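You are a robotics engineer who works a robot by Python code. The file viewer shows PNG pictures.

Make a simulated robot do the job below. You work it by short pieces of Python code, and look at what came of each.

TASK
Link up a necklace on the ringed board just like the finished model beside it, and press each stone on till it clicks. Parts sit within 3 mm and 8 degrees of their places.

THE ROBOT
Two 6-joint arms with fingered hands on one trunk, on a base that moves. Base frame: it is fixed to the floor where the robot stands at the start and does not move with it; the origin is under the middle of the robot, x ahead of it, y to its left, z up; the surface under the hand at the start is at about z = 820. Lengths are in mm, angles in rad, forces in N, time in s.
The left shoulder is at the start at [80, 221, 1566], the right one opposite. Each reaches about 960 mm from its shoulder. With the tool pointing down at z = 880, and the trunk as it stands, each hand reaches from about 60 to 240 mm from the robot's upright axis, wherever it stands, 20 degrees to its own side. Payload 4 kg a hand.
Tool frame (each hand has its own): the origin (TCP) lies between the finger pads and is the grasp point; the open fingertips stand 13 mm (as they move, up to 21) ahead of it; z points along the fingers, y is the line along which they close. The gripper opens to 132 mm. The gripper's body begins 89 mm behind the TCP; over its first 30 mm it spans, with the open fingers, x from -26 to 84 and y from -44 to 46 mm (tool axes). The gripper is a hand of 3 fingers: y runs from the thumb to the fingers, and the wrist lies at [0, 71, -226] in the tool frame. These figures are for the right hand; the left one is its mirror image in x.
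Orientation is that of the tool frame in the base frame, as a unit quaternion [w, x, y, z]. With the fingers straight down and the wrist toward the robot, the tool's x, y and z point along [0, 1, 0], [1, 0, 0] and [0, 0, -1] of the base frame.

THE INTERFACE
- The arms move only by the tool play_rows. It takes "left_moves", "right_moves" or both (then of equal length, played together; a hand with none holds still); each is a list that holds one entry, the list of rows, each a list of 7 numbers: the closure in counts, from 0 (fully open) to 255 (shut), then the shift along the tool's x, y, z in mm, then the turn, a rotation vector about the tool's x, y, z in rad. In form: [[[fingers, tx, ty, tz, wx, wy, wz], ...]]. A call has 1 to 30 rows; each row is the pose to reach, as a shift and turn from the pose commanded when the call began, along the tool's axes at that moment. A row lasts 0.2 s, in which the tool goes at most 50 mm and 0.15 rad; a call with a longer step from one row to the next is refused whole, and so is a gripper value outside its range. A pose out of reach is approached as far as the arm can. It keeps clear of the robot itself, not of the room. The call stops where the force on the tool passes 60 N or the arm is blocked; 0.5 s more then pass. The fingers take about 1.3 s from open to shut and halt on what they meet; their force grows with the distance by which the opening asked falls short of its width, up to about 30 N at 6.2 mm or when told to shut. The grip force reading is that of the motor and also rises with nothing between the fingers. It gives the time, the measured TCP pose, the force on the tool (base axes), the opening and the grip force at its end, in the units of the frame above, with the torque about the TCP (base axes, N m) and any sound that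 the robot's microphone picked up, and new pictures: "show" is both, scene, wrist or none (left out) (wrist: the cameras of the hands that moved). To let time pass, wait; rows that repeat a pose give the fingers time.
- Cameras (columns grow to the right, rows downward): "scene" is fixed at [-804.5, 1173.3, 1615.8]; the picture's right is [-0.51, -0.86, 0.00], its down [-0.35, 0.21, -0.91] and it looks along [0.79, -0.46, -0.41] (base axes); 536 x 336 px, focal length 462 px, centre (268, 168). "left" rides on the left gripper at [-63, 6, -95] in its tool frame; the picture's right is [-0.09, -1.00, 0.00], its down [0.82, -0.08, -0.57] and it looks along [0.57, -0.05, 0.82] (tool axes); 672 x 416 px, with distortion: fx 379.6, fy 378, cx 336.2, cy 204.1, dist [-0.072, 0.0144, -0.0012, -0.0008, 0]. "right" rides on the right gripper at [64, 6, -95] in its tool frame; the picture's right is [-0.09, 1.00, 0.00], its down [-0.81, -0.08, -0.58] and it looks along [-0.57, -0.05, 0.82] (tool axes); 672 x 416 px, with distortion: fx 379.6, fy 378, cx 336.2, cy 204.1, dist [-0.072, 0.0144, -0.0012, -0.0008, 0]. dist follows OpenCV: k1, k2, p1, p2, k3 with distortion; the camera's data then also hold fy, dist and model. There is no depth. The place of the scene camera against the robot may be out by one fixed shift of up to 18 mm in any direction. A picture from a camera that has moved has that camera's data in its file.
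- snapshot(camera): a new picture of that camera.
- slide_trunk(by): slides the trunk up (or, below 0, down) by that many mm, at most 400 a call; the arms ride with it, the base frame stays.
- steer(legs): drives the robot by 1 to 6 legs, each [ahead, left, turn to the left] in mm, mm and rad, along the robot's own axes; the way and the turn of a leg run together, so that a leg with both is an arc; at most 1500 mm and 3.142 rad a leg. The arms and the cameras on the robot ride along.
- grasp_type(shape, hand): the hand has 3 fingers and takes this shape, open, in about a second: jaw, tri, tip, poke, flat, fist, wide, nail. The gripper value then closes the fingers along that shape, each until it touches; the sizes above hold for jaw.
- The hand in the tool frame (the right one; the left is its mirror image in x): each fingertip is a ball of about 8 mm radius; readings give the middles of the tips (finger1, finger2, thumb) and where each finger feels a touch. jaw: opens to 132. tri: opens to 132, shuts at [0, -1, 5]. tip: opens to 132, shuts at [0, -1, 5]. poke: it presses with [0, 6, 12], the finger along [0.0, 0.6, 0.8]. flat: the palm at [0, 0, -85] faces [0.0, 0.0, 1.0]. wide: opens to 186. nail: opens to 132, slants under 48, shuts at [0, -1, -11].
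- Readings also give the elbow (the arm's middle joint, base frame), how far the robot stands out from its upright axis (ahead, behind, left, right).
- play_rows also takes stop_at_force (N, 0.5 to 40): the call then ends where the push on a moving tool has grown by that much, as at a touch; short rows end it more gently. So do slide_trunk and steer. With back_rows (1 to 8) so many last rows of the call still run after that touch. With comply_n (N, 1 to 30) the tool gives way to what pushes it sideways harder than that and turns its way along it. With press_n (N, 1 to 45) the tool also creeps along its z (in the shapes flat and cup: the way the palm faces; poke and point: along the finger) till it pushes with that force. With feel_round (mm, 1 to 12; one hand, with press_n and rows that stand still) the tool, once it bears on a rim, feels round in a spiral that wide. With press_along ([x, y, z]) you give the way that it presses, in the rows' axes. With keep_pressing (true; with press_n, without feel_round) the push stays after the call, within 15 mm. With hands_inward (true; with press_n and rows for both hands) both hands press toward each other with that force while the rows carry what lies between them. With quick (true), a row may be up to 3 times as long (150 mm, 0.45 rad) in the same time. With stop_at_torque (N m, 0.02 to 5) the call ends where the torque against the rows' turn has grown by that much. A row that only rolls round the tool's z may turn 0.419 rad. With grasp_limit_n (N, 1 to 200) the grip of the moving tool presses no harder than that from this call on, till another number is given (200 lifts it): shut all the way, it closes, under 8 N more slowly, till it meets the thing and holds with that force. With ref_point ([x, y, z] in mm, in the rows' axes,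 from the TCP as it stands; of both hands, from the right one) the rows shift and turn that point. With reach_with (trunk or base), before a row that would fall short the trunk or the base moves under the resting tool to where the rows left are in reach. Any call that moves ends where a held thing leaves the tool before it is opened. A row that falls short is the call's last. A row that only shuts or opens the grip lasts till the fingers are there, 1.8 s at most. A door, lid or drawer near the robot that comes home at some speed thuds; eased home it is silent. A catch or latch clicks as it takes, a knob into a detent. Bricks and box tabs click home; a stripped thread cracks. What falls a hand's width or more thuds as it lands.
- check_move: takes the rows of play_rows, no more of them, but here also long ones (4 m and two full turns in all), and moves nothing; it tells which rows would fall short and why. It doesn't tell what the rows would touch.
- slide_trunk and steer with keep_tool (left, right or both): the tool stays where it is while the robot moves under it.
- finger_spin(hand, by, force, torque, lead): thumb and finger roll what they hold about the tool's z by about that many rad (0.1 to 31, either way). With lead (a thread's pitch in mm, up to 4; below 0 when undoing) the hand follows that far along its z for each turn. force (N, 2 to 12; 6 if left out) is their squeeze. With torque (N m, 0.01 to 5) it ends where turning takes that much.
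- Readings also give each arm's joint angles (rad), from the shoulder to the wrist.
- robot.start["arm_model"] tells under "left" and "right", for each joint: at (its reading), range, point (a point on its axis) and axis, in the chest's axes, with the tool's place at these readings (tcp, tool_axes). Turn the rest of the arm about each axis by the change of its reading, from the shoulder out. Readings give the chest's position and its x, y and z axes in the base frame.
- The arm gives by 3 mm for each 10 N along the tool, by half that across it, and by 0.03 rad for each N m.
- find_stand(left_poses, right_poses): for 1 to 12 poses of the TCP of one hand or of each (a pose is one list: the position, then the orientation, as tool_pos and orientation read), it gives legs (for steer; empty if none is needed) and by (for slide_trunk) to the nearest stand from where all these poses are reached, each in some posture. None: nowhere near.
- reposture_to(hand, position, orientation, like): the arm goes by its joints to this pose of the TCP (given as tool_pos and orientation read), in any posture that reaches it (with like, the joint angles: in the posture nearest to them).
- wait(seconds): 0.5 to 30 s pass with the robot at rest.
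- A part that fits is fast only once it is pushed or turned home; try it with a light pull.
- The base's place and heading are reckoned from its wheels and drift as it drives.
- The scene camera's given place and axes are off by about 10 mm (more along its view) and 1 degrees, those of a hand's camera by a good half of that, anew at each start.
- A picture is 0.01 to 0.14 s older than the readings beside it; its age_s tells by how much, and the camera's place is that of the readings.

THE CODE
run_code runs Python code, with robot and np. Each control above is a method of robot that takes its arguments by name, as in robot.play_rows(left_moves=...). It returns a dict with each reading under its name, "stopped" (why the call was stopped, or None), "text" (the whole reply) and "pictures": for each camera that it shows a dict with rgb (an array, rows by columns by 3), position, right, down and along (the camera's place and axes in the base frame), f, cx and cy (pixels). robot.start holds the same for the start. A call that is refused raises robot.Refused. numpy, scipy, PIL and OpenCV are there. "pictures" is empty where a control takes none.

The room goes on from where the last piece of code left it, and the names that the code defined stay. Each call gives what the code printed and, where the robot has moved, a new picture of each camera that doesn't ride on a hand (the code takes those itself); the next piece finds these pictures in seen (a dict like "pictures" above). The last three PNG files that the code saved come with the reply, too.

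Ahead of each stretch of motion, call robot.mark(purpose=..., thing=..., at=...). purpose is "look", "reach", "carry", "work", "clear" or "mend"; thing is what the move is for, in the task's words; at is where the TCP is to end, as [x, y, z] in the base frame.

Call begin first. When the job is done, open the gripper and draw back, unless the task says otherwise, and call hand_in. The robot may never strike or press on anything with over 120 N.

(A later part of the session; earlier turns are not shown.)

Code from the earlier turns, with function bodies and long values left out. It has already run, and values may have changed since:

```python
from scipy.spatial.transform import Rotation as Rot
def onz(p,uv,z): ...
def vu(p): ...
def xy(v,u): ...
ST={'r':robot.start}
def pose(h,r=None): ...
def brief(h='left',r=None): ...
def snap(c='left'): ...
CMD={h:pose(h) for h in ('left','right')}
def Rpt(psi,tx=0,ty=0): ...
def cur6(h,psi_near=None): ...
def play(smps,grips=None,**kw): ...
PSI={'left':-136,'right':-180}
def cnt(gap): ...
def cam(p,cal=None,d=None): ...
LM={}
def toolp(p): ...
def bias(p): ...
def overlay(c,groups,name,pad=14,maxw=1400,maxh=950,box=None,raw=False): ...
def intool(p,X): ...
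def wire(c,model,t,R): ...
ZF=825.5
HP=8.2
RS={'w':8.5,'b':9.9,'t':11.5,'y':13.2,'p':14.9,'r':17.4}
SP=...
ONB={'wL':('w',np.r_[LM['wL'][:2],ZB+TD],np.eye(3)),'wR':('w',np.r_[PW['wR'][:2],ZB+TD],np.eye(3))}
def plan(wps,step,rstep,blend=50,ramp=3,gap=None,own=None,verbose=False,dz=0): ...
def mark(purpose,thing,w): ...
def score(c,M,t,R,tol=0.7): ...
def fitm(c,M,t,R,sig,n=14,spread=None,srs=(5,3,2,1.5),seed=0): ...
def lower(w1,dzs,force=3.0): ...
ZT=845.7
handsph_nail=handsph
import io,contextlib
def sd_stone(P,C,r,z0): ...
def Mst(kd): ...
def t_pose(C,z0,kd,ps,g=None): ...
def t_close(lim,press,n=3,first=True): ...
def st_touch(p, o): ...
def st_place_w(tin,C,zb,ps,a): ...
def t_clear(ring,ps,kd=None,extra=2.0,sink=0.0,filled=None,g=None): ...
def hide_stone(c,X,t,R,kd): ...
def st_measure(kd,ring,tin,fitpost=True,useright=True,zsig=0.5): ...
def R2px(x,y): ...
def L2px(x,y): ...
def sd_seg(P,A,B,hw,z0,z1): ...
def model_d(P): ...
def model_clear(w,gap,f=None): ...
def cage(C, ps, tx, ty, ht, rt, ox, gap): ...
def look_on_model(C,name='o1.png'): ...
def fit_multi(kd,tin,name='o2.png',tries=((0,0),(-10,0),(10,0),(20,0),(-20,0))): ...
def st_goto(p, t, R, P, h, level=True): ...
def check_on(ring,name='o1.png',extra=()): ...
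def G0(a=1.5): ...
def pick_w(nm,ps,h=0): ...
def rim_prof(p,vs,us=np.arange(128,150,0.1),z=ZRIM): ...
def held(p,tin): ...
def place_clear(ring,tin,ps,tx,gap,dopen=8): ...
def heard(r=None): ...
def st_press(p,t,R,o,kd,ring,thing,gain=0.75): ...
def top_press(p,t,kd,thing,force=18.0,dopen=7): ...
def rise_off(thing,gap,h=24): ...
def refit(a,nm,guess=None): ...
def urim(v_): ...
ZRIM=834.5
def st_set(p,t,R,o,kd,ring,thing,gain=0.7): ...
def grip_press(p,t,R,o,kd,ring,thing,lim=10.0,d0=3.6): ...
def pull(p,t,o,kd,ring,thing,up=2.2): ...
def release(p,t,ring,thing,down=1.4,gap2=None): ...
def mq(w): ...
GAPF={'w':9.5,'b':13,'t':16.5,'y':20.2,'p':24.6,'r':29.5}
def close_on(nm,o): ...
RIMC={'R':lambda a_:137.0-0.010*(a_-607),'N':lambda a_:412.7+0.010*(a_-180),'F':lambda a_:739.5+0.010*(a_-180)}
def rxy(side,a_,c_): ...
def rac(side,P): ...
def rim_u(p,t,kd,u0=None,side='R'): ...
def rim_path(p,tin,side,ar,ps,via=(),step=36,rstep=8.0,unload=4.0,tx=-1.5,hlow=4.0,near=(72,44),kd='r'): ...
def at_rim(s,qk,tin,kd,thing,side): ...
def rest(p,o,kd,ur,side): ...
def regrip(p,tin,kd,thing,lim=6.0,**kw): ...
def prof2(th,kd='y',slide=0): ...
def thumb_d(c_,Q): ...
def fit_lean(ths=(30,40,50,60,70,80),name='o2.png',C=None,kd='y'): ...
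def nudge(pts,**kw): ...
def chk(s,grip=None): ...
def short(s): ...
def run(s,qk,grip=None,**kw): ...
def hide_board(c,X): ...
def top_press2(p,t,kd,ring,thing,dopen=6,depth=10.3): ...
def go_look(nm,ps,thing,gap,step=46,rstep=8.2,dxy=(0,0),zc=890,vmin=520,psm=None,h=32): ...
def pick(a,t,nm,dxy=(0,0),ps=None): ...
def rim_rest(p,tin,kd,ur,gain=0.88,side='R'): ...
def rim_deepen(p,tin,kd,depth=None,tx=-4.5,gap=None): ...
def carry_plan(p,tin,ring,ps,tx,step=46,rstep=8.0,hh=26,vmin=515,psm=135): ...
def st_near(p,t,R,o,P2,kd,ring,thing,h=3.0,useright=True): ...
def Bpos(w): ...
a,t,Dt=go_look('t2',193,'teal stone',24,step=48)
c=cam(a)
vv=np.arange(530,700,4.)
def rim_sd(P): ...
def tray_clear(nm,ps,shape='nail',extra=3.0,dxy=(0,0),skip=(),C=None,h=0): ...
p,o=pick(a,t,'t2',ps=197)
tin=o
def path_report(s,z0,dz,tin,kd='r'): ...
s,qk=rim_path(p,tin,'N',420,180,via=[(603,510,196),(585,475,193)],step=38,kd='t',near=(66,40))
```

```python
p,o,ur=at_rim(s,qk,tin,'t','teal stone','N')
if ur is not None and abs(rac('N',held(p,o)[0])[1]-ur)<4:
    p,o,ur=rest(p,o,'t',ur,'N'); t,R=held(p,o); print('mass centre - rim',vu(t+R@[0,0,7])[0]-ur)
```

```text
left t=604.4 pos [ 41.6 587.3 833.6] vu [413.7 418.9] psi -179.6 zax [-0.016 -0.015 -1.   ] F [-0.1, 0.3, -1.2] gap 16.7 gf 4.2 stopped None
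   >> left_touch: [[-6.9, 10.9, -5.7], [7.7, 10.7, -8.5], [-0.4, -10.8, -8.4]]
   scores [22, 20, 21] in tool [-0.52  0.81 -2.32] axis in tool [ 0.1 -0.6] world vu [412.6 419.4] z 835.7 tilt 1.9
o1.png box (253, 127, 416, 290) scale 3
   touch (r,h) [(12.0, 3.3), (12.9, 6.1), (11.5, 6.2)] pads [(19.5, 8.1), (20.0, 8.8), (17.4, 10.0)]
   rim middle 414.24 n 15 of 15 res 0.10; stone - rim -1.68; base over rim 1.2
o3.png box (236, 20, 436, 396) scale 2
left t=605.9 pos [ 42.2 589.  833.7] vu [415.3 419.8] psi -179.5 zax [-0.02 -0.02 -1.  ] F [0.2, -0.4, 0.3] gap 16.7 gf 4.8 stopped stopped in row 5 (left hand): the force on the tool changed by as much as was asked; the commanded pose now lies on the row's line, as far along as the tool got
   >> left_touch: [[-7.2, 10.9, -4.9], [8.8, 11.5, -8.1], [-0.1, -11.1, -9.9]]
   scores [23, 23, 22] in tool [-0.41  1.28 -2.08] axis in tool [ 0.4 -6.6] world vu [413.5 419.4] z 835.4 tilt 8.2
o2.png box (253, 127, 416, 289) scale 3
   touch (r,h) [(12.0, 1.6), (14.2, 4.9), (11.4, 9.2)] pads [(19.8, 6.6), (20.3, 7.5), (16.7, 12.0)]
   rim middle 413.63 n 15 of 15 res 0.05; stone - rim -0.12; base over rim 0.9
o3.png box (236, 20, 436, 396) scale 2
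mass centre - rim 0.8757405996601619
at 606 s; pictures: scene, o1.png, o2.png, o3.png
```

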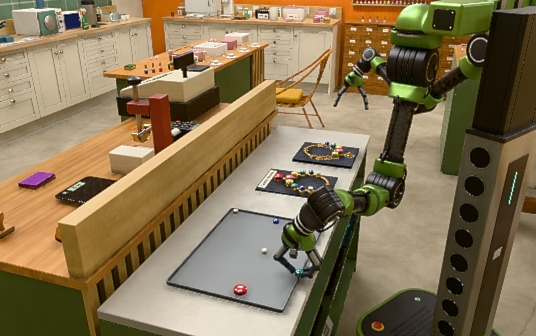

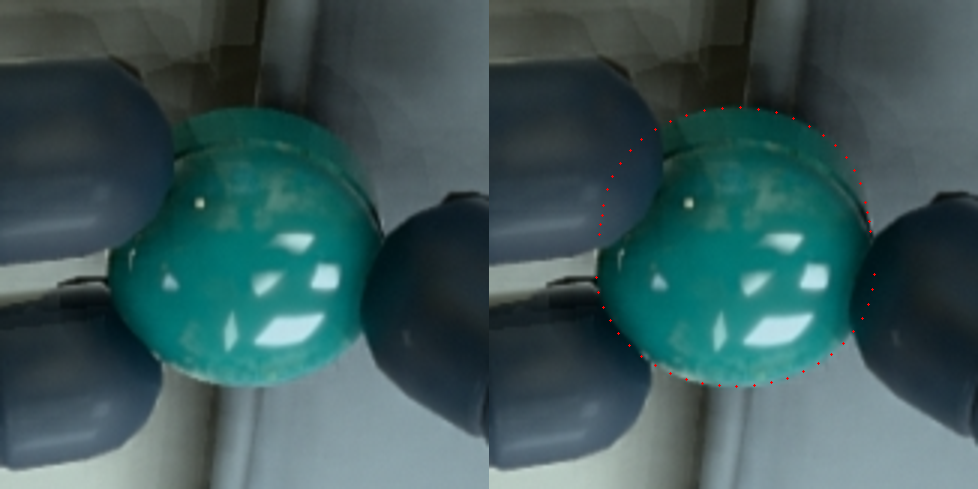

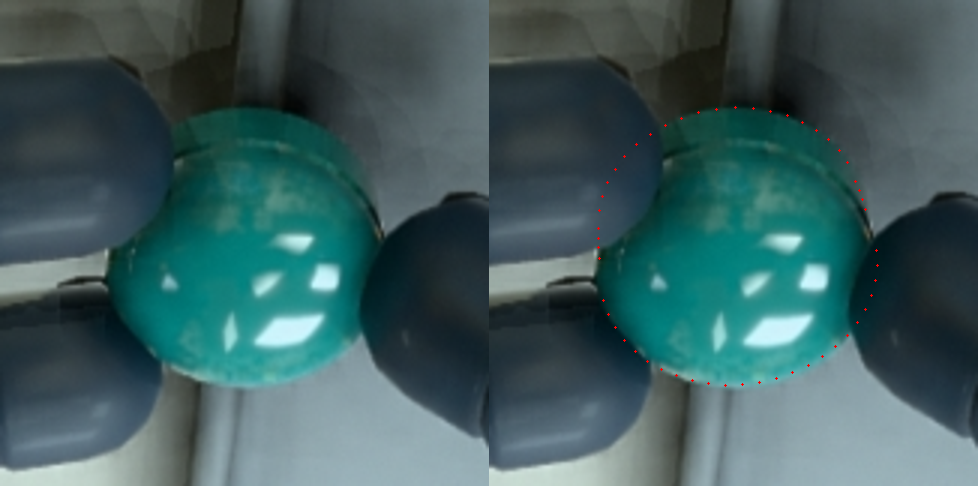

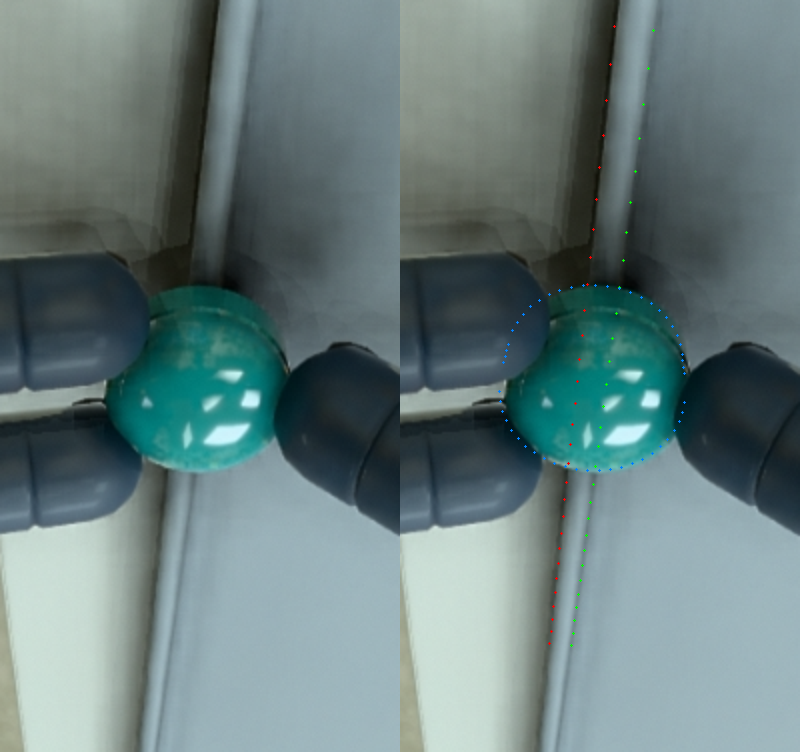

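```python
def fit_multi(kd,tin,name='o2.png',tries=((0,0),(-10,0),(10,0))):
    p=snap('left'); c=cam(p); tp,tR=toolp(p); res=[]
    with contextlib.redirect_stdout(io.StringIO()): t,R=fitm(c,Mst(kd),tp+tR@tin[0],tR@tin[1],sig=(1.3,1.3,1.2,.012,.012,.01),n=22)
    res.append((score(c,Mst(kd),t,R)+4.5,t,R,(intool(p,t),tR.T@R)))
    for ax_,ay_ in tries:
        Rr=Rot.from_rotvec(np.radians([ax_,ay_,0])).as_matrix(); R0_=Rr@tin[1]; c0=tin[0]+tin[1]@[0,0,6]; t0_=c0-R0_@[0,0,6]
        with contextlib.redirect_stdout(io.StringIO()): t,R=fitm(c,Mst(kd),tp+tR@t0_,tR@R0_,sig=(1.5,1.5,1.5,.15,.1,.04),n=16)
        res.append((score(c,Mst(kd),t,R),t,R,(intool(p,t),tR.T@R)))
    sc,t,R,o=max(res,key=lambda x:x[0]); print('   scores',[round(x[0]) for x in res],'in tool',o[0].round(2),'axis in tool',np.degrees(np.arcsin(o[1][:2,2])).round(1),'world vu',vu(t).round(1),'z %.1f'%t[2],'tilt %.1f'%np.degrees(np.arccos(R[2,2])))
    overlay(c,[wire(c,Mst(kd),t,R)],name,pad=35,raw=True,maxh=600); st_touch(p,o); return p,o
o=(np.array([-0.5,0.85,-2.35]),toolp(p)[1].T)
p,o,ok=regrip(p,o,'t','teal stone'); tin=o
if ok: print([(ps,place_clear('tL',tin,ps,-5,15.7,dopen=6)) for ps in (95,100,105,110)])
```

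```text
depth 5.6
left t=607.9 pos [ 41.8 589.7 827.1] vu [415.4 420.6] psi -179.7 zax [-0.052 -0.051 -0.997] F [-0.4, -0.1, 0.3] gap 21.6 gf 0.1 stopped None
   scores [39, 33, 34, 34] in tool [ 0.19  0.58 -8.07] axis in tool [0.2 4.1] world vu [415.3 420.2] z 834.8 tilt 0.1
o2.png box (249, 141, 416, 308) scale 3
   touch (r,h) [None, None, None] pads [(20.6, 3.5), (20.4, 3.5), (20.5, 2.7)]
left t=608.9 pos [ 41.9 589.8 827. ] vu [415.5 420.6] psi -179.7 zax [-0.052 -0.051 -0.997] F [0.5, 0.0, -0.3] gap 16.3 gf 5.7 stopped None
   >> left_touch: [[-5.9, 12.7, -10.9], [7.7, 11.4, -11.8], [-1.4, -9.6, -12.0]]
   scores [30, 27, 26, 26] in tool [ 0.4   0.99 -8.42] axis in tool [0.2 4.1] world vu [415.1 420. ] z 835.1 tilt 0.1
o2.png box (247, 143, 414, 309) scale 3
   touch (r,h) [(13.1, 3.3), (12.5, 4.1), (11.0, 2.8)] pads [(18.3, 3.3), (18.5, 4.6), (18.0, 3.1)]
[(95, ([('yL', 2.6), ('bL', 4.2)], 0.46, 0.43)), (100, ([('yL', 2.6), ('yL', 4.8)], 0.37, 0.35)), (105, ([('yL', 2.6), ('yL', 4.8)], 0.28, 0.26)), (110, ([('yL', 2.6), ('yL', 4.8)], 0.2, 0.18))]
at 609 s; pictures: scene, o1.png, o2.png
```

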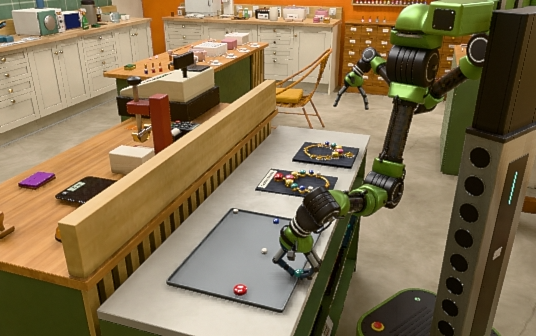

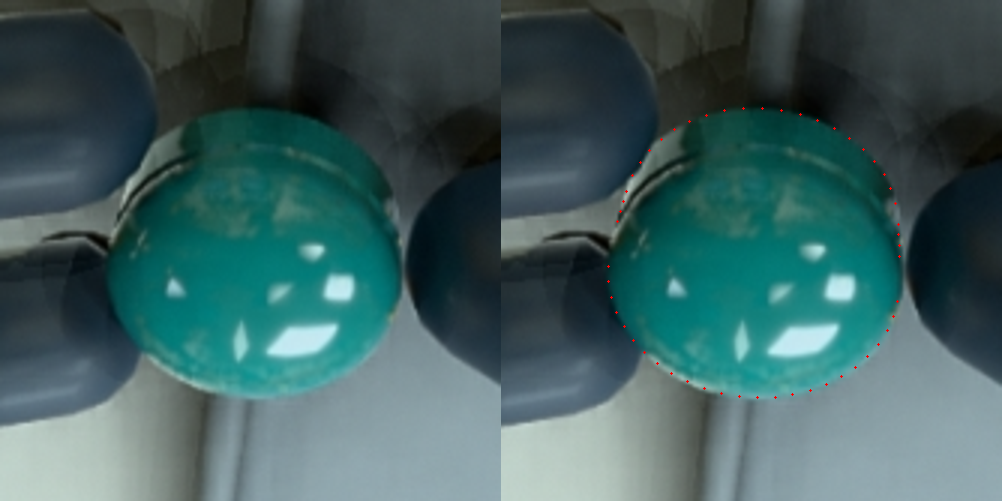

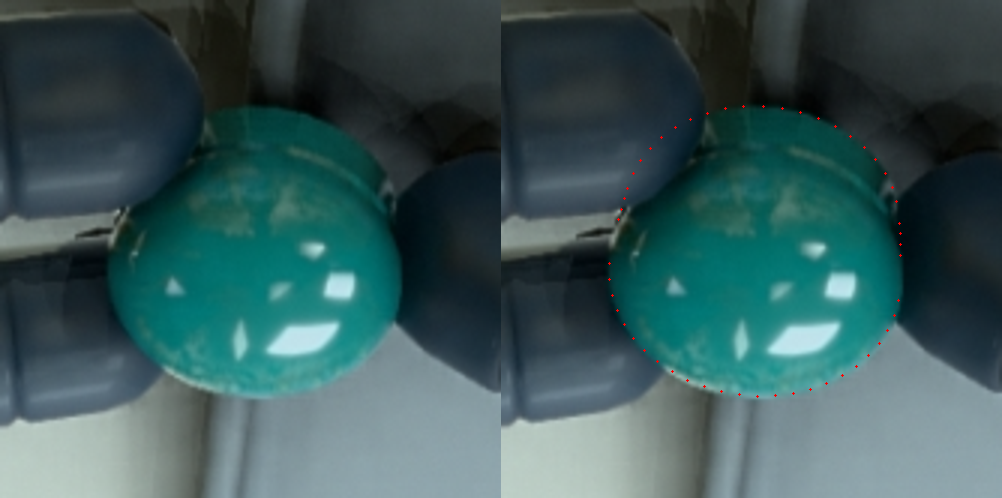

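```python
def carry_plan(p,tin,ring,ps,tx,step=46,rstep=8.0,hh=26,vmin=515,psm=135):
    w0=cur6('left',PSI['left']); zb=bias(p)[0]
    wh=st_place_w(tin,ONB[ring][1],ZT+HP+hh,ps,-tx); wh[:3]-=np.r_[Bpos(wh)+xy(-1.2,3.2),zb[2]*0.8]
    wa=w0.copy(); wa[2]+=24; (v0,u0),(vh,uh)=vu(w0),vu(wh); f_=(u0-30)/(u0-uh); wb=w0+(wh-w0)*f_; wb[:2]=xy(max(vmin,vu(wb)[0]),30); wb[2]=wh[2]+4; wb[3]=psm
    uc=uh+110; wc=wb+(wh-wb)*(30-uc)/(30-uh); wc[2]=wh[2]+4; wc[3]=min(wc[3],max(ps+5,100))
    s,m,qk=plan([wa,wb,wc,wh],step,rstep,blend=40,ramp=3)
    print('   ',[(round(vu(w)[0]),round(vu(w)[1]),round(w[2]),round(w[3])) for w in s[::2]],'model clearance',min(model_clear(w+np.r_[zb,0,0,0],25)[0] for w in s)); assert m>0.04; return s,qk,wh
s,qk,wh=carry_plan(p,tin,'tL',105,-4.5)
mark('carry','teal stone',wh); run(s,qk)
p,t,R,o,P2=st_measure('t','tL',tin,useright=False); st_touch(p,o)
```

```text
rows 22 margin 0.12 max step 44 mm 0.087 rad
    [(419, 420, 836, 180), (431, 372, 859, 174), (452, 286, 864, 165), (473, 200, 870, 155), (494, 114, 875, 145), (513, 28, 879, 135), (515, -61, 880, 128), (514, -150, 880, 121), (514, -238, 880, 114), (514, -327, 878, 108), (514, -389, 876, 105)] model clearance 23.6
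left t=614.4 pos [644.5  36.7 870.3] vu [ 513.3 -391.4] psi 105.5 zax [-0.061  0.051 -0.997] F [0.6, -0.3, -1.0] gap 16.1 gf 4.4 stopped None
   >> left_touch: [[-6.8, 10.8, -11.6], [7.7, 10.4, -12.2], [-0.8, -9.9, -11.8]]
   score 34 of 53   pose vu [ 512.66 -392.51] z 879.16 dir -115.52 pitch(up+) -0.6 roll(left up+) -0.8
   in tool [-0.06  0.49 -8.67] axis in tool (deg) [-0.6  3.5] px [333.7 232.4]
   coarse score 147 of 194 true-read [-0.06  1.75] -0.29
   joint: inliers [(37, 37), (155, 194), (10, 12), (0, 0)] tip res [] d [-0.04 -0.07 -0.01] din [-0.04  0.01 -0.05] [-0.1  0.1  0. ] scale -0.0000
   pose vu [ 512.57 -390.77] z 878.91 dir -115.58 pitch(up+) -0.6 roll(left up+) -1.0
   post refit moves [-0.4   0.07] score 48 of 75 post - ring [-0.6   0.37]
   stone - post [-0.15 -1.1 ] bottom over tip 25.01 over seat 31.21 bias [-1.3   2.68] -5.72
o1.png box (239, 96, 427, 294) scale 3
   touch (r,h) [(12.1, 3.6), (12.5, 4.0), (10.6, 2.5)] pads [(18.3, 3.1), (18.4, 2.6), (18.2, 3.0)]
at 614 s; pictures: scene, o1.png
```

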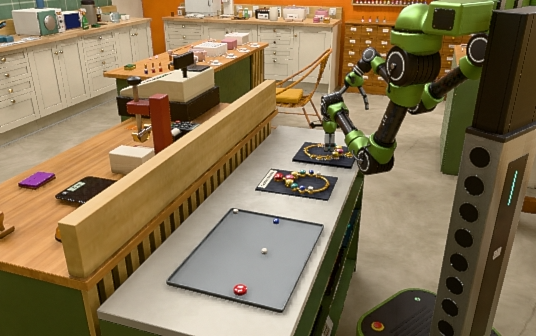

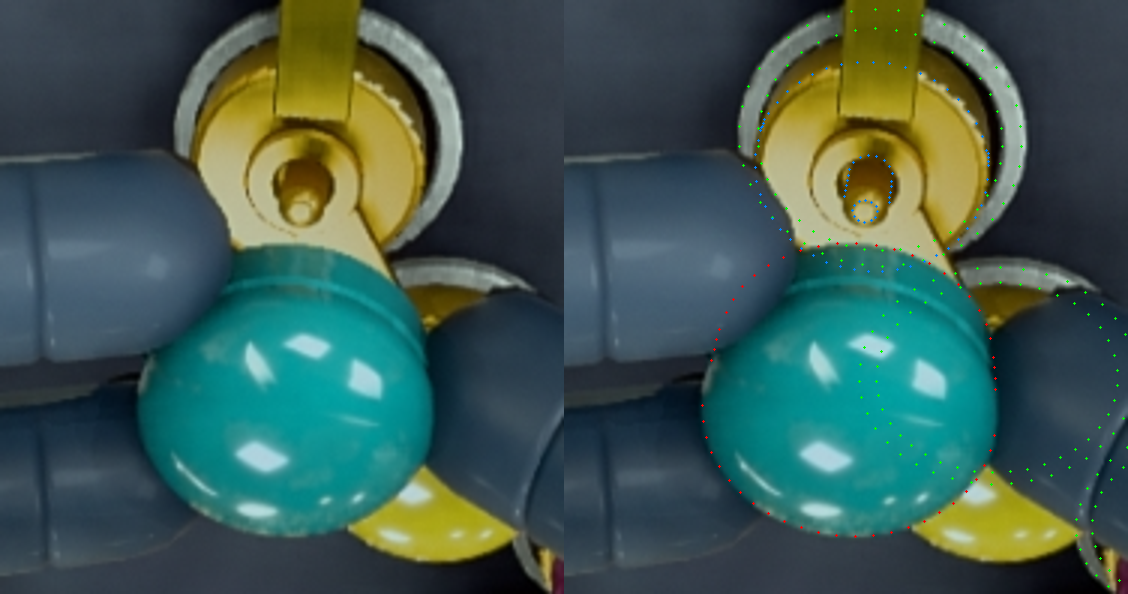

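```python
p,t,R,o,P2=st_near(p,t,R,o,P2,'t','tL','teal stone',useright=False)
if np.linalg.norm((t-ONB['tL'][1])[:2])<2.6 and t[2]-ZT-HP>0.5: p,t,R,o=st_set(p,t,R,o,'t','tL','teal stone',gain=0.75)
```

```text
left t=615.6 pos [645.   38.  848.4] vu [ 514.5 -390.8] psi 105.5 zax [-0.061  0.051 -0.997] F [0.1, 0.0, 0.4] gap 16.1 gf 4.3 stopped None
   >> left_touch: [[-6.7, 11.7, -11.8], [8.6, 10.9, -12.6], [-1.3, -10.9, -11.8]]
   score 34 of 53   pose vu [ 513.88 -390.71] z 857.88 dir -115.50 pitch(up+) -0.5 roll(left up+) -1.2
   in tool [-0.21  0.48 -8.88] axis in tool (deg) [-1.1  3.5] px [333.9 232.3]
   coarse score 90 of 112 true-read [-0.51  1.77] 0.53
   joint: inliers [(35, 38), (97, 109), (3, 4), (0, 0)] tip res [] d [0.03 0.05 0.03] din [-0.02 -0.   -0.04] [0.1 0.1 0. ] scale 0.0000
   pose vu [ 513.45 -388.92] z 858.48 dir -115.28 pitch(up+) -0.3 roll(left up+) -1.2
   stone - post [0.65 0.77] bottom over tip 4.58 over seat 10.78 bias [-0.78  3.46] -4.33
o1.png box (239, 129, 431, 294) scale 3
left t=618.3 pos [644.2  37.3 841.8] vu [ 513.5 -390.8] psi 105.5 zax [-0.061  0.051 -0.997] F [0.8, 0.3, 2.1] gap 15.6 gf 5.8 stopped stopped in row 9 (left hand): the force on the tool changed by as much as was asked; the commanded pose now lies on the row's line, as far along as the tool got
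   >> left_touch: [[-7.2, 12.0, -11.9], [7.8, 11.0, -11.7], [-1.7, -9.6, -13.6]]
   score 34 of 53   pose vu [ 512.79 -391.01] z 850.27 dir -115.50 pitch(up+) -0.0 roll(left up+) -0.7
   in tool [-0.17  1.01 -9.09] axis in tool (deg) [-0.9  4.1] px [331.3 232.9]
   coarse score 82 of 103 true-read [0.07 1.76] -0.22
   joint: inliers [(36, 36), (85, 95), (0, 0), (0, 0)] tip res [] d [ 0.02  0.01 -0.01] din [-0.03  0.01 -0.03] [ 0.1 -0.  -0. ] scale -0.0000
   pose vu [ 512.92 -389.24] z 850.08 dir -115.48 pitch(up+) 0.0 roll(left up+) -0.7
   stone - post [0.13 0.44] bottom over tip -3.82 over seat 2.38 bias [-0.65  3.22] -6.38
o1.png box (237, 143, 429, 294) scale 3
   touch (r,h) [(12.8, 3.7), (12.7, 3.2), (11.0, 3.7)] pads [(17.9, 2.9), (19.3, 3.2), (17.7, 2.9)]
IN snap False
at 618 s; pictures: scene, o3.png, o1.png
```

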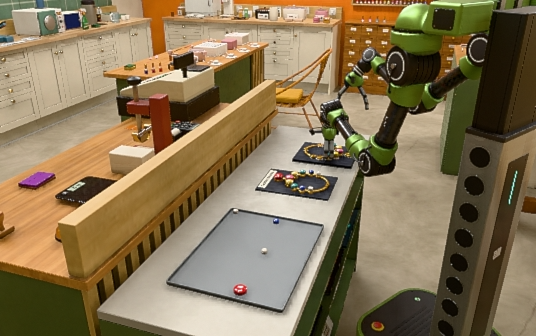

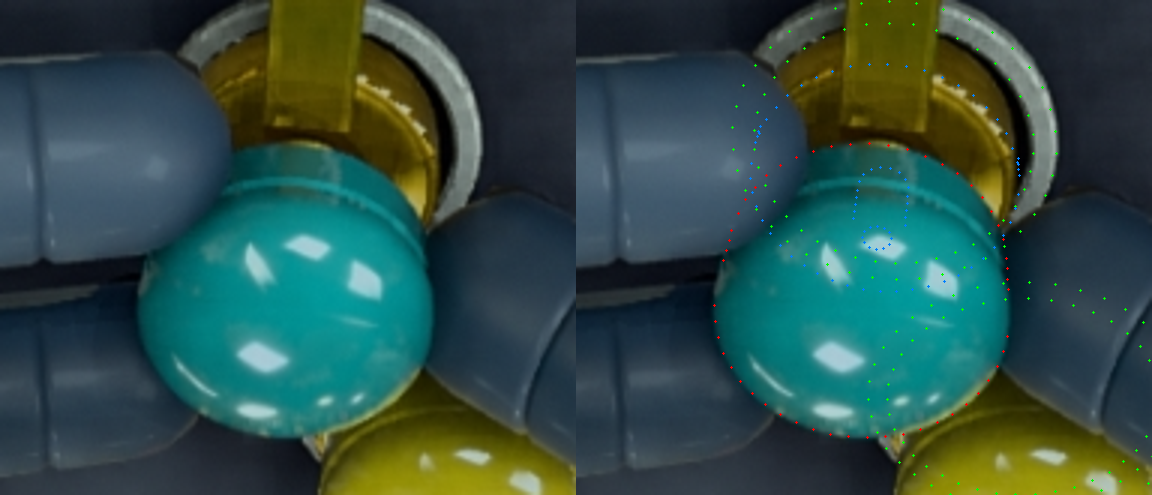

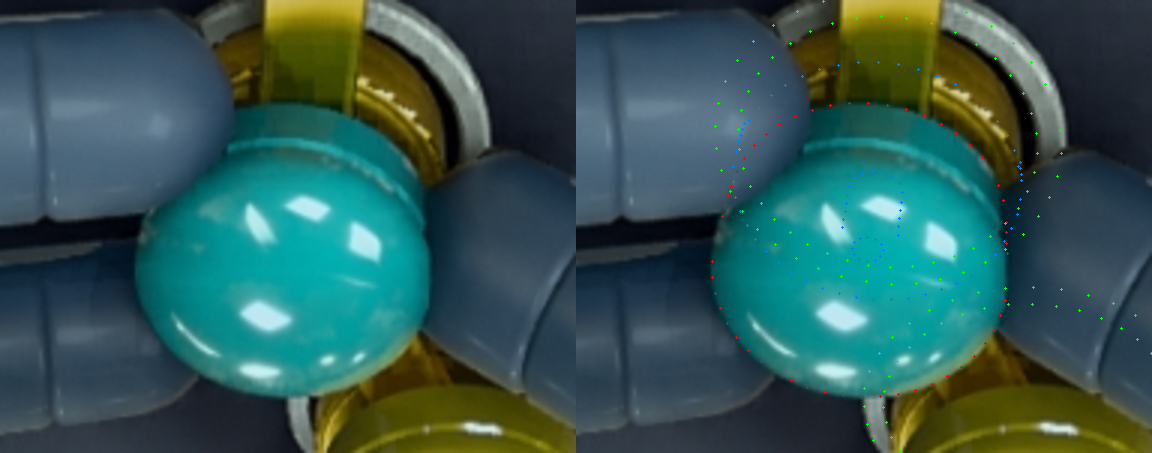

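```python
p,t,R,o,sn=grip_press(p,t,R,o,'t','tL','teal stone'); print('snap',sn)
if sn: p,t,R,o=pull(p,t,o,'t','tL','teal stone')
else:
    t[2]=849.3; sn2=top_press2(p,t,'t','tL','teal stone'); print('snap by top press',sn2)
```

```text
left t=619.6 pos [644.8  36.9 839.2] vu [ 513.7 -391.5] psi 105.5 zax [-0.059  0.05  -0.997] F [-1.0, -0.7, 6.8] gap 15.6 gf 10.0 stopped None
   >> left_touch: [[-7.7, 9.7, -10.2], [7.8, 9.8, -10.2], [-2.5, -10.2, -13.1]]
   score 31 of 53   pose vu [ 512.86 -391.48] z 849.52 dir -115.46 pitch(up+) 0.5 roll(left up+) -1.1
   in tool [ 0.1   0.88 -9.96] axis in tool (deg) [-1.7  4.1] px [331.8 235.8]
   coarse score 75 of 107 true-read [-0.36  2.07] -0.43
   joint: inliers [(36, 36), (83, 101), (0, 0), (0, 0)] tip res [] d [-0.02 -0.01 -0.1 ] din [-0.07  0.02 -0.11] [0.  0.1 0. ] scale 0.0000
   pose vu [ 512.59 -389.36] z 849.10 dir -115.33 pitch(up+) 0.8 roll(left up+) -1.3
   stone - post [-0.21  0.33] bottom over tip -4.80 over seat 1.40 bias [-0.77  3.47] -3.83
o1.png box (237, 146, 430, 298) scale 3
   touch (r,h) [(11.7, 1.0), (11.8, 0.5), (11.6, 2.3)] pads [(17.0, 2.8), (18.3, 2.5), (17.5, 2.0)]
snap False
left t=622.5 pos [644.5  37.7 862.1] vu [ 514.  -390.7] psi 105.5 zax [-0.018  0.017 -1.   ] F [-0.6, -0.3, -0.3] gap 17.3 gf 9.7 stopped None
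   >> left_touch: [[-6.5, 10.9, -13.0], [7.4, 11.2, -12.7], [-0.4, -8.9, -13.8]]
   coarse score 138 of 190 true-read [-0.68  1.52] -0.0
   score 17 of 53   pose vu [ 514.35 -389.38] z 848.40 dir -40.59 pitch(up+) -0.8 roll(left up+) -0.7
   top in tool [-1.8 -0.9 -0.3]
o1.png box (200, 60, 470, 330) scale 2
left t=624.3 pos [645.1  38.9 850.1] vu [ 515.2 -390.2] psi 105.5 zax [-0.018  0.017 -1.   ] F [-0.7, 0.2, 0.0] gap 16.5 gf 9.7 stopped None
   >> left_touch: [[-8.2, 12.0, -13.0], [6.6, 11.7, -12.8], [-0.1, -10.0, -12.8]]
snap by top press False
at 624 s; pictures: scene, o1.png
```

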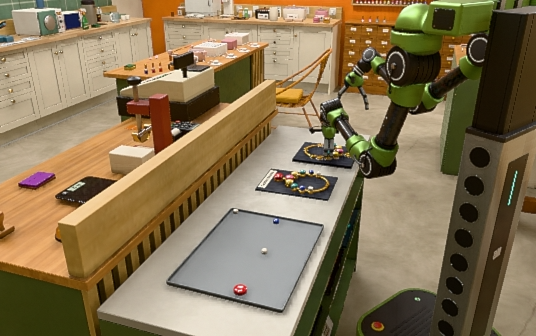

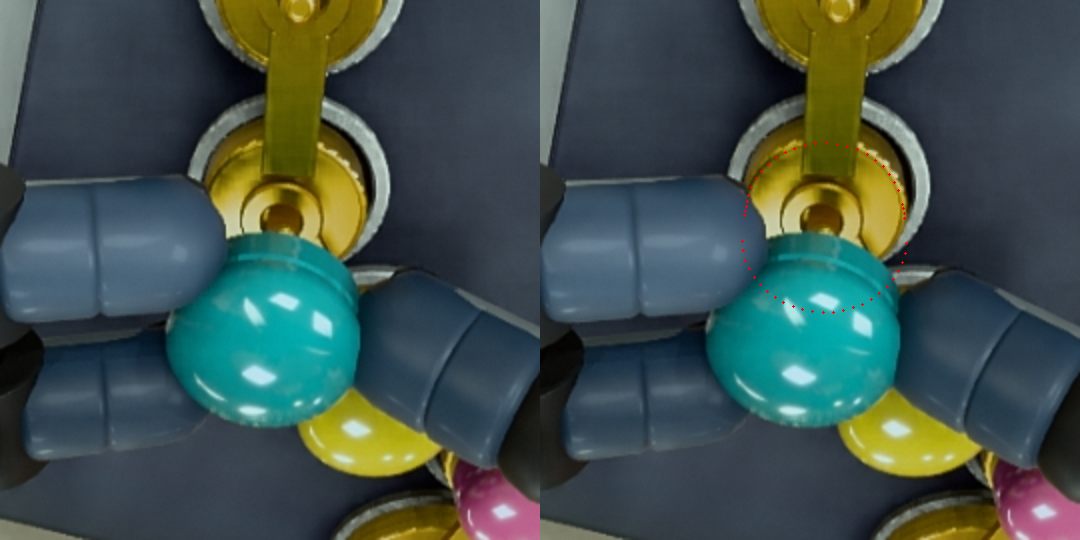

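```python
p,o=fit_multi('t',(o[0],o[1]),tries=((0,0),(-10,0),(10,0),(0,8),(0,-8)))
p,t,R,o,P2=st_measure('t','tL',o,fitpost=True,useright=False); print(np.degrees(vu(R[:,2])).round(1))
```

```text
scores [34, 31, 28, 32, 29, 31] in tool [-0.33  0.62 -8.38] axis in tool [-1.7  4.2] world vu [ 514.8 -390.2] z 858.2 tilt 3.1
o2.png box (249, 139, 416, 307) scale 3
   touch (r,h) [(13.4, 5.7), (12.9, 5.0), (10.9, 3.6)] pads [(17.7, 5.8), (18.9, 2.6), (16.6, 3.6)]
   score 30 of 53   pose vu [ 514.75 -390.26] z 858.10 dir -115.57 pitch(up+) 3.2 roll(left up+) 1.1
   in tool [-0.29  0.57 -8.33] axis in tool (deg) [-1.5  4.6] px [333.  230.3]
   coarse score 107 of 137 true-read [-0.89  1.51] 0.37
   joint: inliers [(32, 32), (110, 135), (6, 6), (0, 0)] tip res [] d [0.02 0.01 0.02] din [ 0.01 -0.01  0.01] [ 0.1 -0.  -0. ] scale -0.0000
   pose vu [ 513.89 -388.78] z 858.47 dir -115.58 pitch(up+) 3.2 roll(left up+) 1.1
   post refit moves [-0.18 -0.22] score 15 of 33 post - ring [-0.7   0.14]
   stone - post [1.27 1.13] bottom over tip 4.57 over seat 10.77 bias [-0.96  3.76] -6.48
o1.png box (239, 130, 428, 292) scale 3
[0.4 3.4]
at 624 s; pictures: o2.png, o1.png
```

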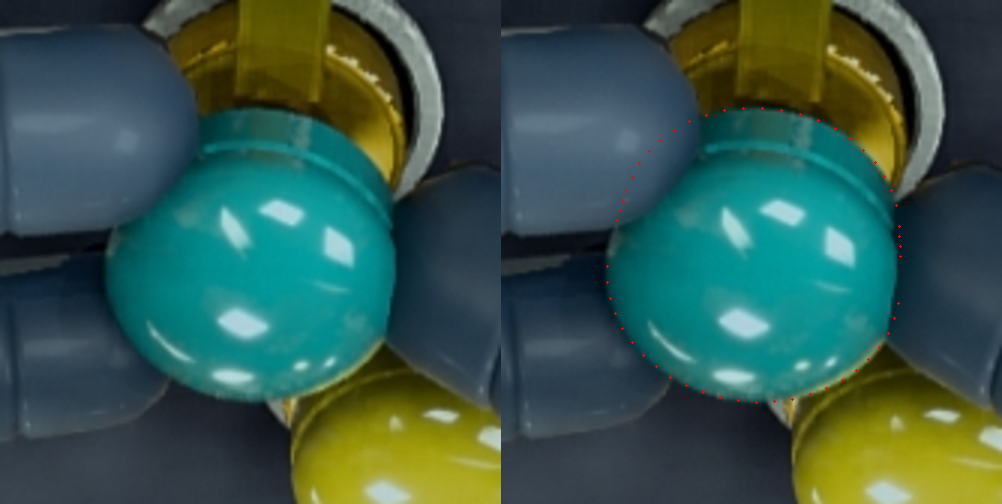

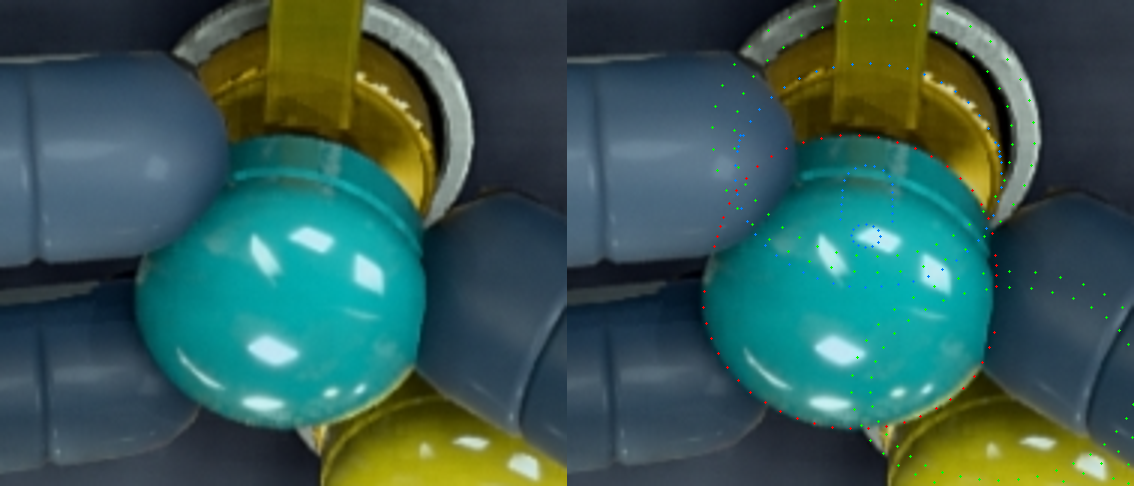

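```python
w0=cur6('left',PSI['left']); w1=w0.copy(); w1[4]=-4.5; w1[:3]+=Rpt(*w0[3:])@o[0]-Rpt(*w1[3:])@o[0]; w1[:2]+=0.85*(ONB['tL'][1]-t)[:2]; h=t[2]-ZT-HP
mark('mend','teal stone',w1-[0,0,h+10,0,0,0])
lower(w1,np.r_[0.6,np.arange(h-1.8,h+6.7,1.1)],force=3.0)
p,t,R,o,P2=st_measure('t','tL',o,fitpost=False,useright=False); st_touch(p,o); print(heard())
```

```text
left t=626.5 pos [645.4  36.7 841.1] vu [ 514. -392.] psi 105.5 zax [-0.063  0.041 -0.997] F [0.1, 0.4, 2.6] gap 15.4 gf 9.8 stopped None
   >> left_touch: [[-7.7, 9.6, -13.0], [8.5, 10.6, -13.4], [-0.4, -10.3, -13.4]]
   >> heard: snap
   score 33 of 53   pose vu [ 513.69 -392.27] z 849.13 dir -115.45 pitch(up+) 1.1 roll(left up+) -1.1
   in tool [-0.22  0.53 -8.41] axis in tool (deg) [-1.6  4.4] px [333.2 230.8]
   coarse score 75 of 107 true-read [-1.29  2.12] -0.4
   joint: inliers [(35, 36), (86, 104), (0, 0), (0, 0)] tip res [] d [-0.01 -0.03 -0.11] din [-0.    0.01 -0.01] [-0.1  0.   0. ] scale -0.0000
   pose vu [ 512.4  -390.14] z 848.63 dir -115.29 pitch(up+) 1.3 roll(left up+) -1.3
   stone - post [-0.39 -0.45] bottom over tip -5.27 over seat 0.93 bias [-1.51  3.14] -5.95
o1.png box (239, 142, 429, 292) scale 3
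   touch (r,h) [(11.4, 5.4), (13.1, 5.5), (11.2, 4.2)] pads [(17.8, 5.7), (19.6, 4.1), (17.0, 1.9)]
['heard: snap']
at 627 s; pictures: scene, o1.png
```

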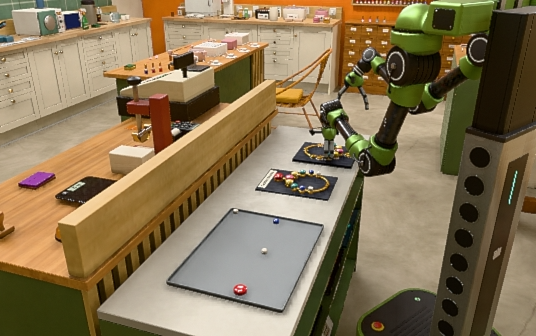

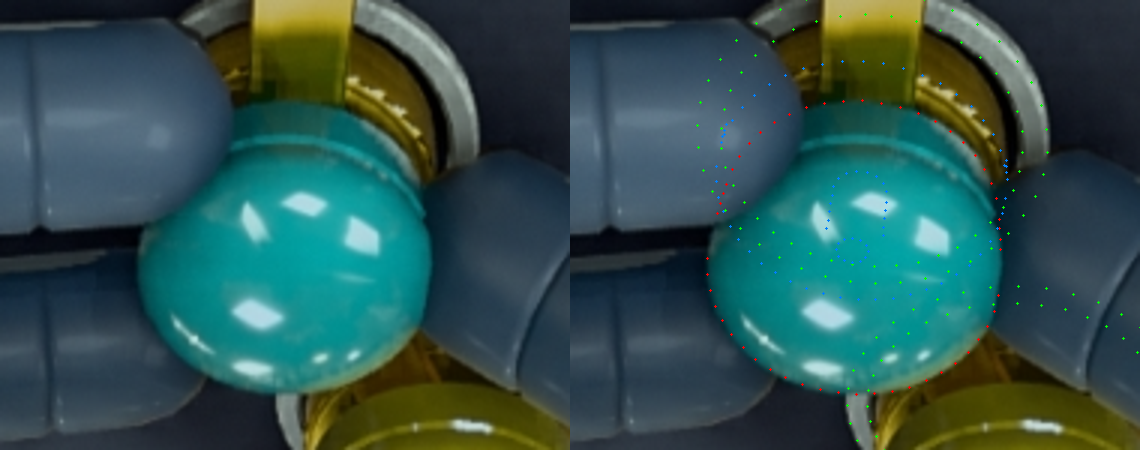

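```python
p,t,R,o=pull(p,t,o,'t','tL','teal stone',up=2.4)
```

```text
left t=627.4 pos [645.6  37.4 842.8] vu [ 514.6 -391.6] psi 105.5 zax [-0.063  0.041 -0.997] F [0.2, 0.2, 0.3] gap 15.3 gf 10.2 stopped None
   >> left_touch: [[-6.4, 10.1, -13.5], [7.9, 10.1, -12.8], [-0.3, -10.6, -12.7]]
   score 35 of 53   pose vu [ 513.97 -392.01] z 850.58 dir -115.45 pitch(up+) 0.8 roll(left up+) -0.9
   in tool [-0.38  0.42 -8.15] axis in tool (deg) [-1.2  4.2] px [333.8 229.8]
   coarse score 86 of 106 true-read [-0.77  1.52] -0.4
   joint: inliers [(38, 38), (91, 103), (0, 0), (0, 0)] tip res [] d [ 0.01  0.01 -0.03] din [ 0.02 -0.    0.03] [-0.  -0.1 -0. ] scale 0.0000
   pose vu [ 513.19 -390.5 ] z 850.12 dir -115.49 pitch(up+) 0.7 roll(left up+) -0.9
   stone - post [ 0.39 -0.81] bottom over tip -3.78 over seat 2.42 bias [-0.85  2.85] -7.5
o1.png box (239, 140, 427, 291) scale 3
   rose 1.5
at 627 s; pictures: scene, o1.png
```

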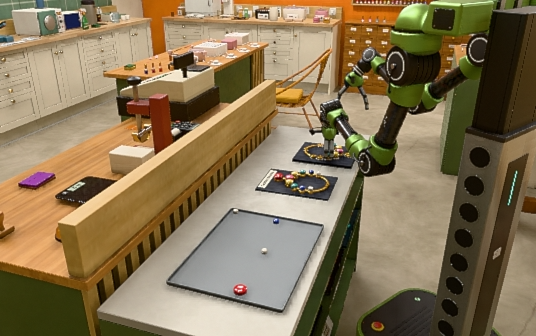

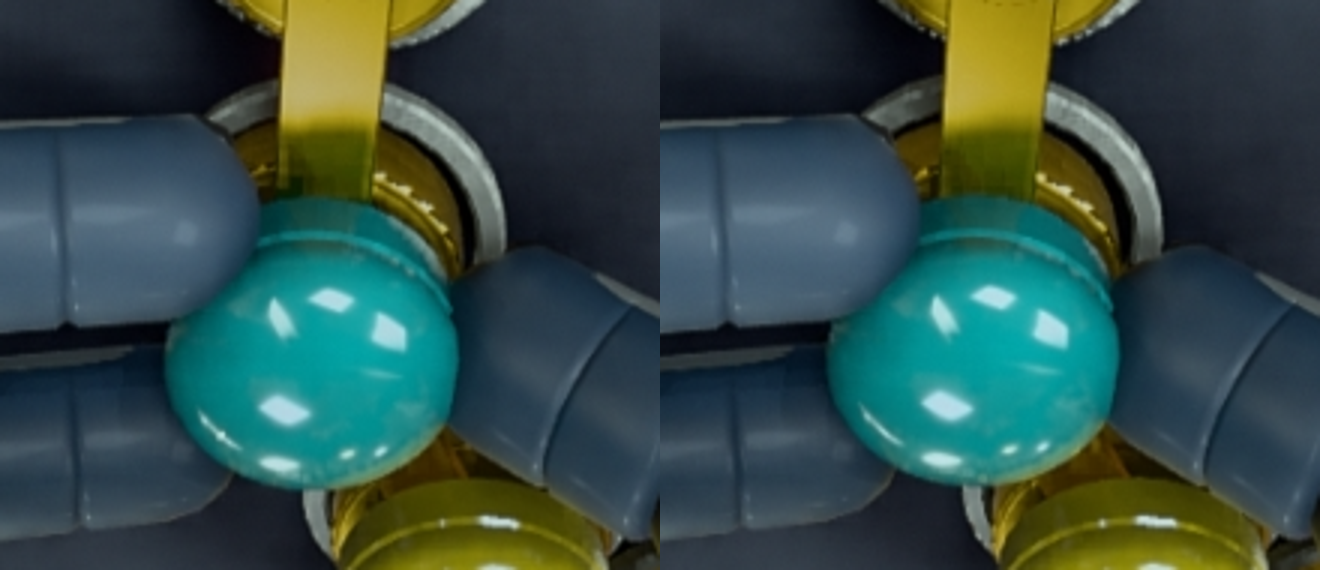

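```python
def release(p,t,ring,thing,down=1.6,gap2=None,dopen=9):
    w1=cur6('left',PSI['left']); w1[:2]+=0.5*(LM[ring][:2]-t[:2]); g=ST['r']['left_finger_gap']; s=np.array([w1]*8); s[:,2]+=[-down*0.7,-down,-down,-down+0.3,4,14,26,34]
    mark('clear',thing,s[-1]); g2=gap2 or g+dopen
    play({'left':s},{'left':[255]+[cnt(g+dopen)]*5+[cnt(g2)]*2}); brief()
release(p,t,'tL','teal stone',gap2=37)
p=check_on('tL',extra=('yL','cen'))
```

```text
left t=630.1 pos [644.1  37.  875.5] vu [ 513.2 -391. ] psi 105.5 zax [-0.063  0.041 -0.997] F [-0.5, -1.1, -0.1] gap 36.3 gf 0.0 stopped None
   coarse score 166 of 212 true-read [-0.78  1.32] 0.35
   score 42 of 53   pose vu [ 513.12 -389.51] z 848.91 dir -40.59 pitch(up+) -0.2 roll(left up+) 0.1
   tL stone - ring [-0.2  0.5] z 848.9 if seated [-0.5  0.5]
   score 37 of 54   pose vu [ 487.36 -416.41] z 848.53 dir -40.59 pitch(up+) -0.0 roll(left up+) -0.4
   yL stone - ring [-0.  -0.2] z 848.5 if seated [-0.2 -0.3]
   score 20 of 54   pose vu [ 476.98 -455.03] z 848.33 dir -40.59 pitch(up+) 0.1 roll(left up+) -0.0
   cen stone - ring [-0.  -0.3] z 848.3 if seated [-0.1 -0.3]
o1.png box (136, 0, 536, 330) scale 2
at 630 s; pictures: scene, o1.png
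```

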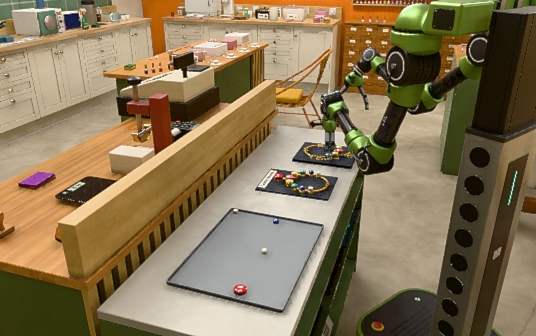

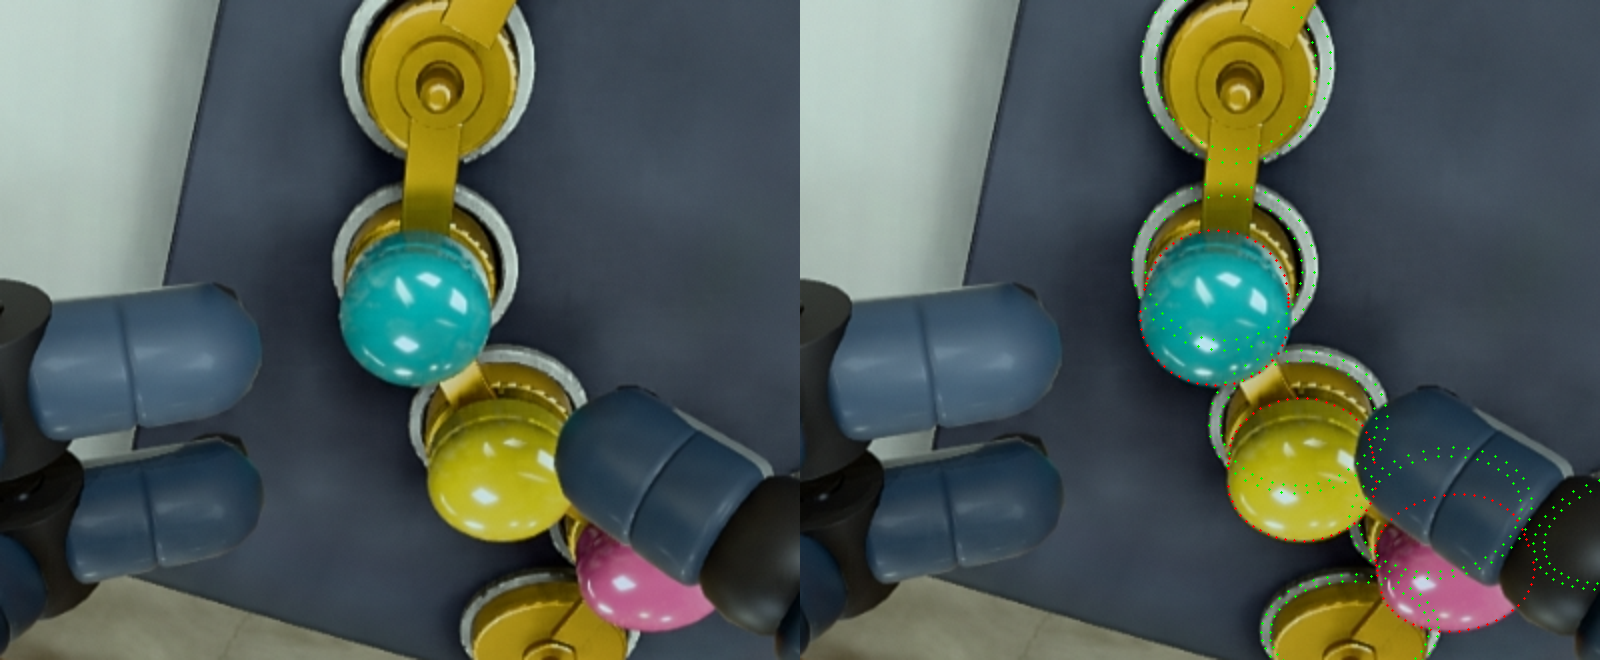

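```python
print(tray_clear('r',180,extra=3.7)[1:])
a,t,Dt=go_look('r',180,'red stone',38,step=48)
```

```text
(15.1, 'rim')
   rows 23 margin 0.23 max step 46 mm 0.084 rad
    False [(514, -389, 884, 105, -4), (516, -324, 892, 111, -4), (519, -232, 897, 118, -4), (523, -140, 898, 125, -4), (526, -47, 898, 132, -3), (529, 45, 897, 140, -3), (533, 137, 896, 149, -3), (536, 230, 895, 159, -2), (539, 322, 893, 168, -2), (543, 414, 885, 176, -2), (546, 500, 867, 179, -2), (547, 527, 860, 180, -2)]
left t=635.7 pos [ 68.4 754.1 851.5] vu [542.6 528.2] psi -179.6 zax [-0.016 -0.017 -1.   ] F [0.5, 0.4, 0.3] gap 36.4 gf 0.1 stopped None
   score 37 of 52   pose vu [542.5  526.41] z 825.00 dir -40.59 pitch(up+) -0.0 roll(left up+) 0.0
   stone vu [542.5 526.6] in tool [ 0.66 -1.09 26.67] bias [-4.6  0.6] -8.4 [0.33 0.2  0.08]
o1.png box (0, 0, 672, 416) scale 2
at 636 s; pictures: scene, o1.png
```

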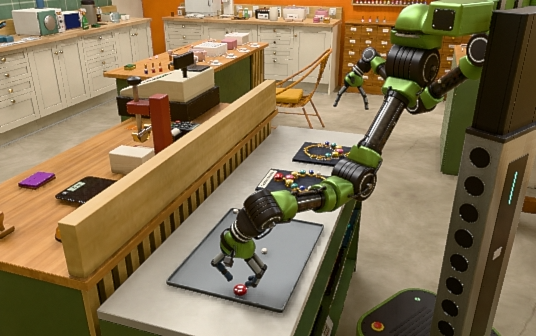

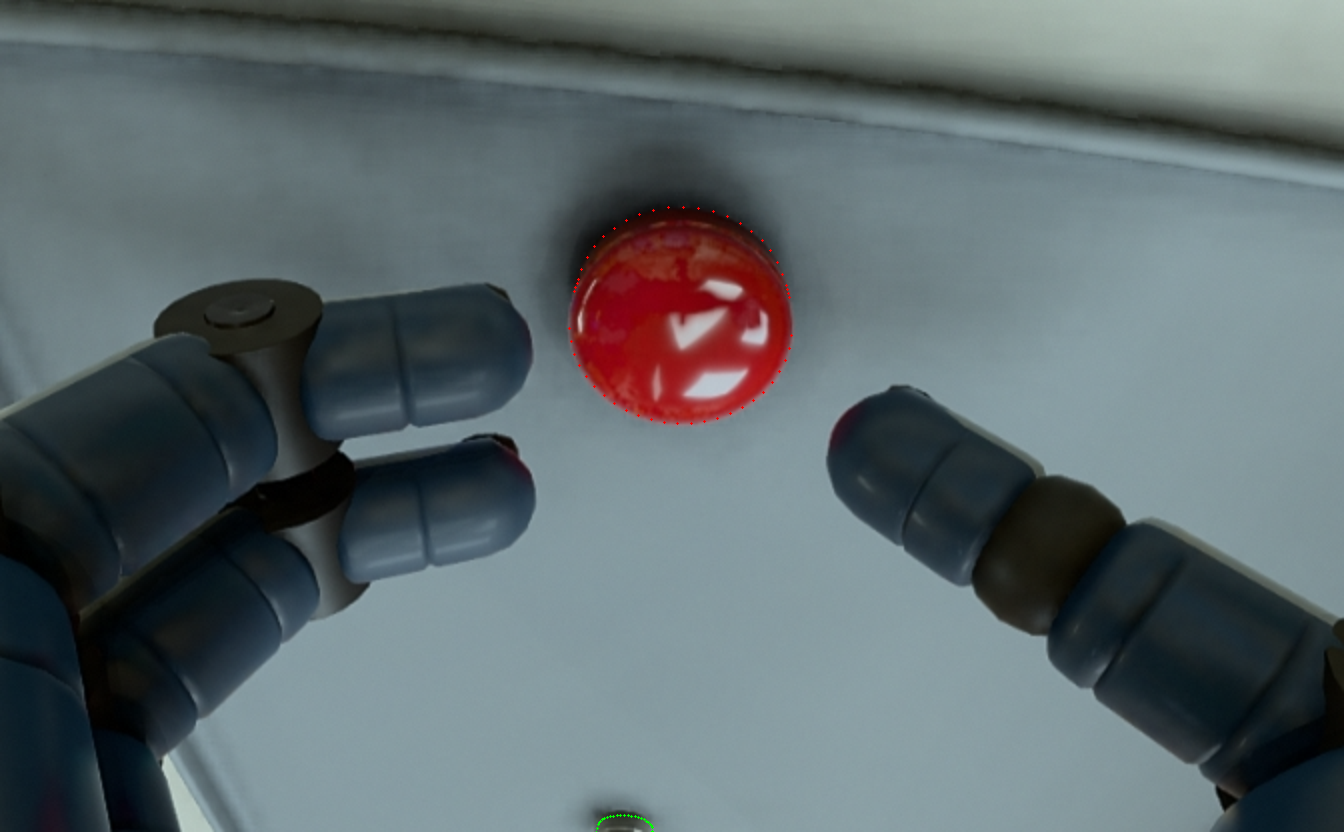

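```python
p,o=pick(a,t,'r'); tin=o; print(ST['r']['left_fingertips'])
```

```text
left t=638.4 pos [ 68.8 754.2 824.9] vu [542.9 528. ] psi -179.6 zax [-0.016 -0.015 -1.   ] F [-0.8, 0.0, 1.8] gap 37.6 gf 0.1 stopped stopped in row 11 (left hand): the force on the tool changed by as much as was asked; the commanded pose now lies on the row's line, as far along as the tool got
   >> left_touch: [-, -, [-1.2, -27.8, -1.3]]
   scores [33, 28] in tool [ 1.18  0.16 -1.04] axis in tool [-0.   1.2] world vu [542.5 526.6] z 825.7 tilt 0.1
o1.png box (232, 110, 438, 306) scale 3
   touch (r,h) [None, None, (28.1, -0.3)] pads [(29.5, 10.8), (29.1, 10.9), (28.2, 10.3)]
CHECK
[[-12.1, 26.7, -11.3], [12.1, 27.3, -11.4], [0.1, -27.8, -11.9]]
at 638 s; pictures: scene, o1.png
```

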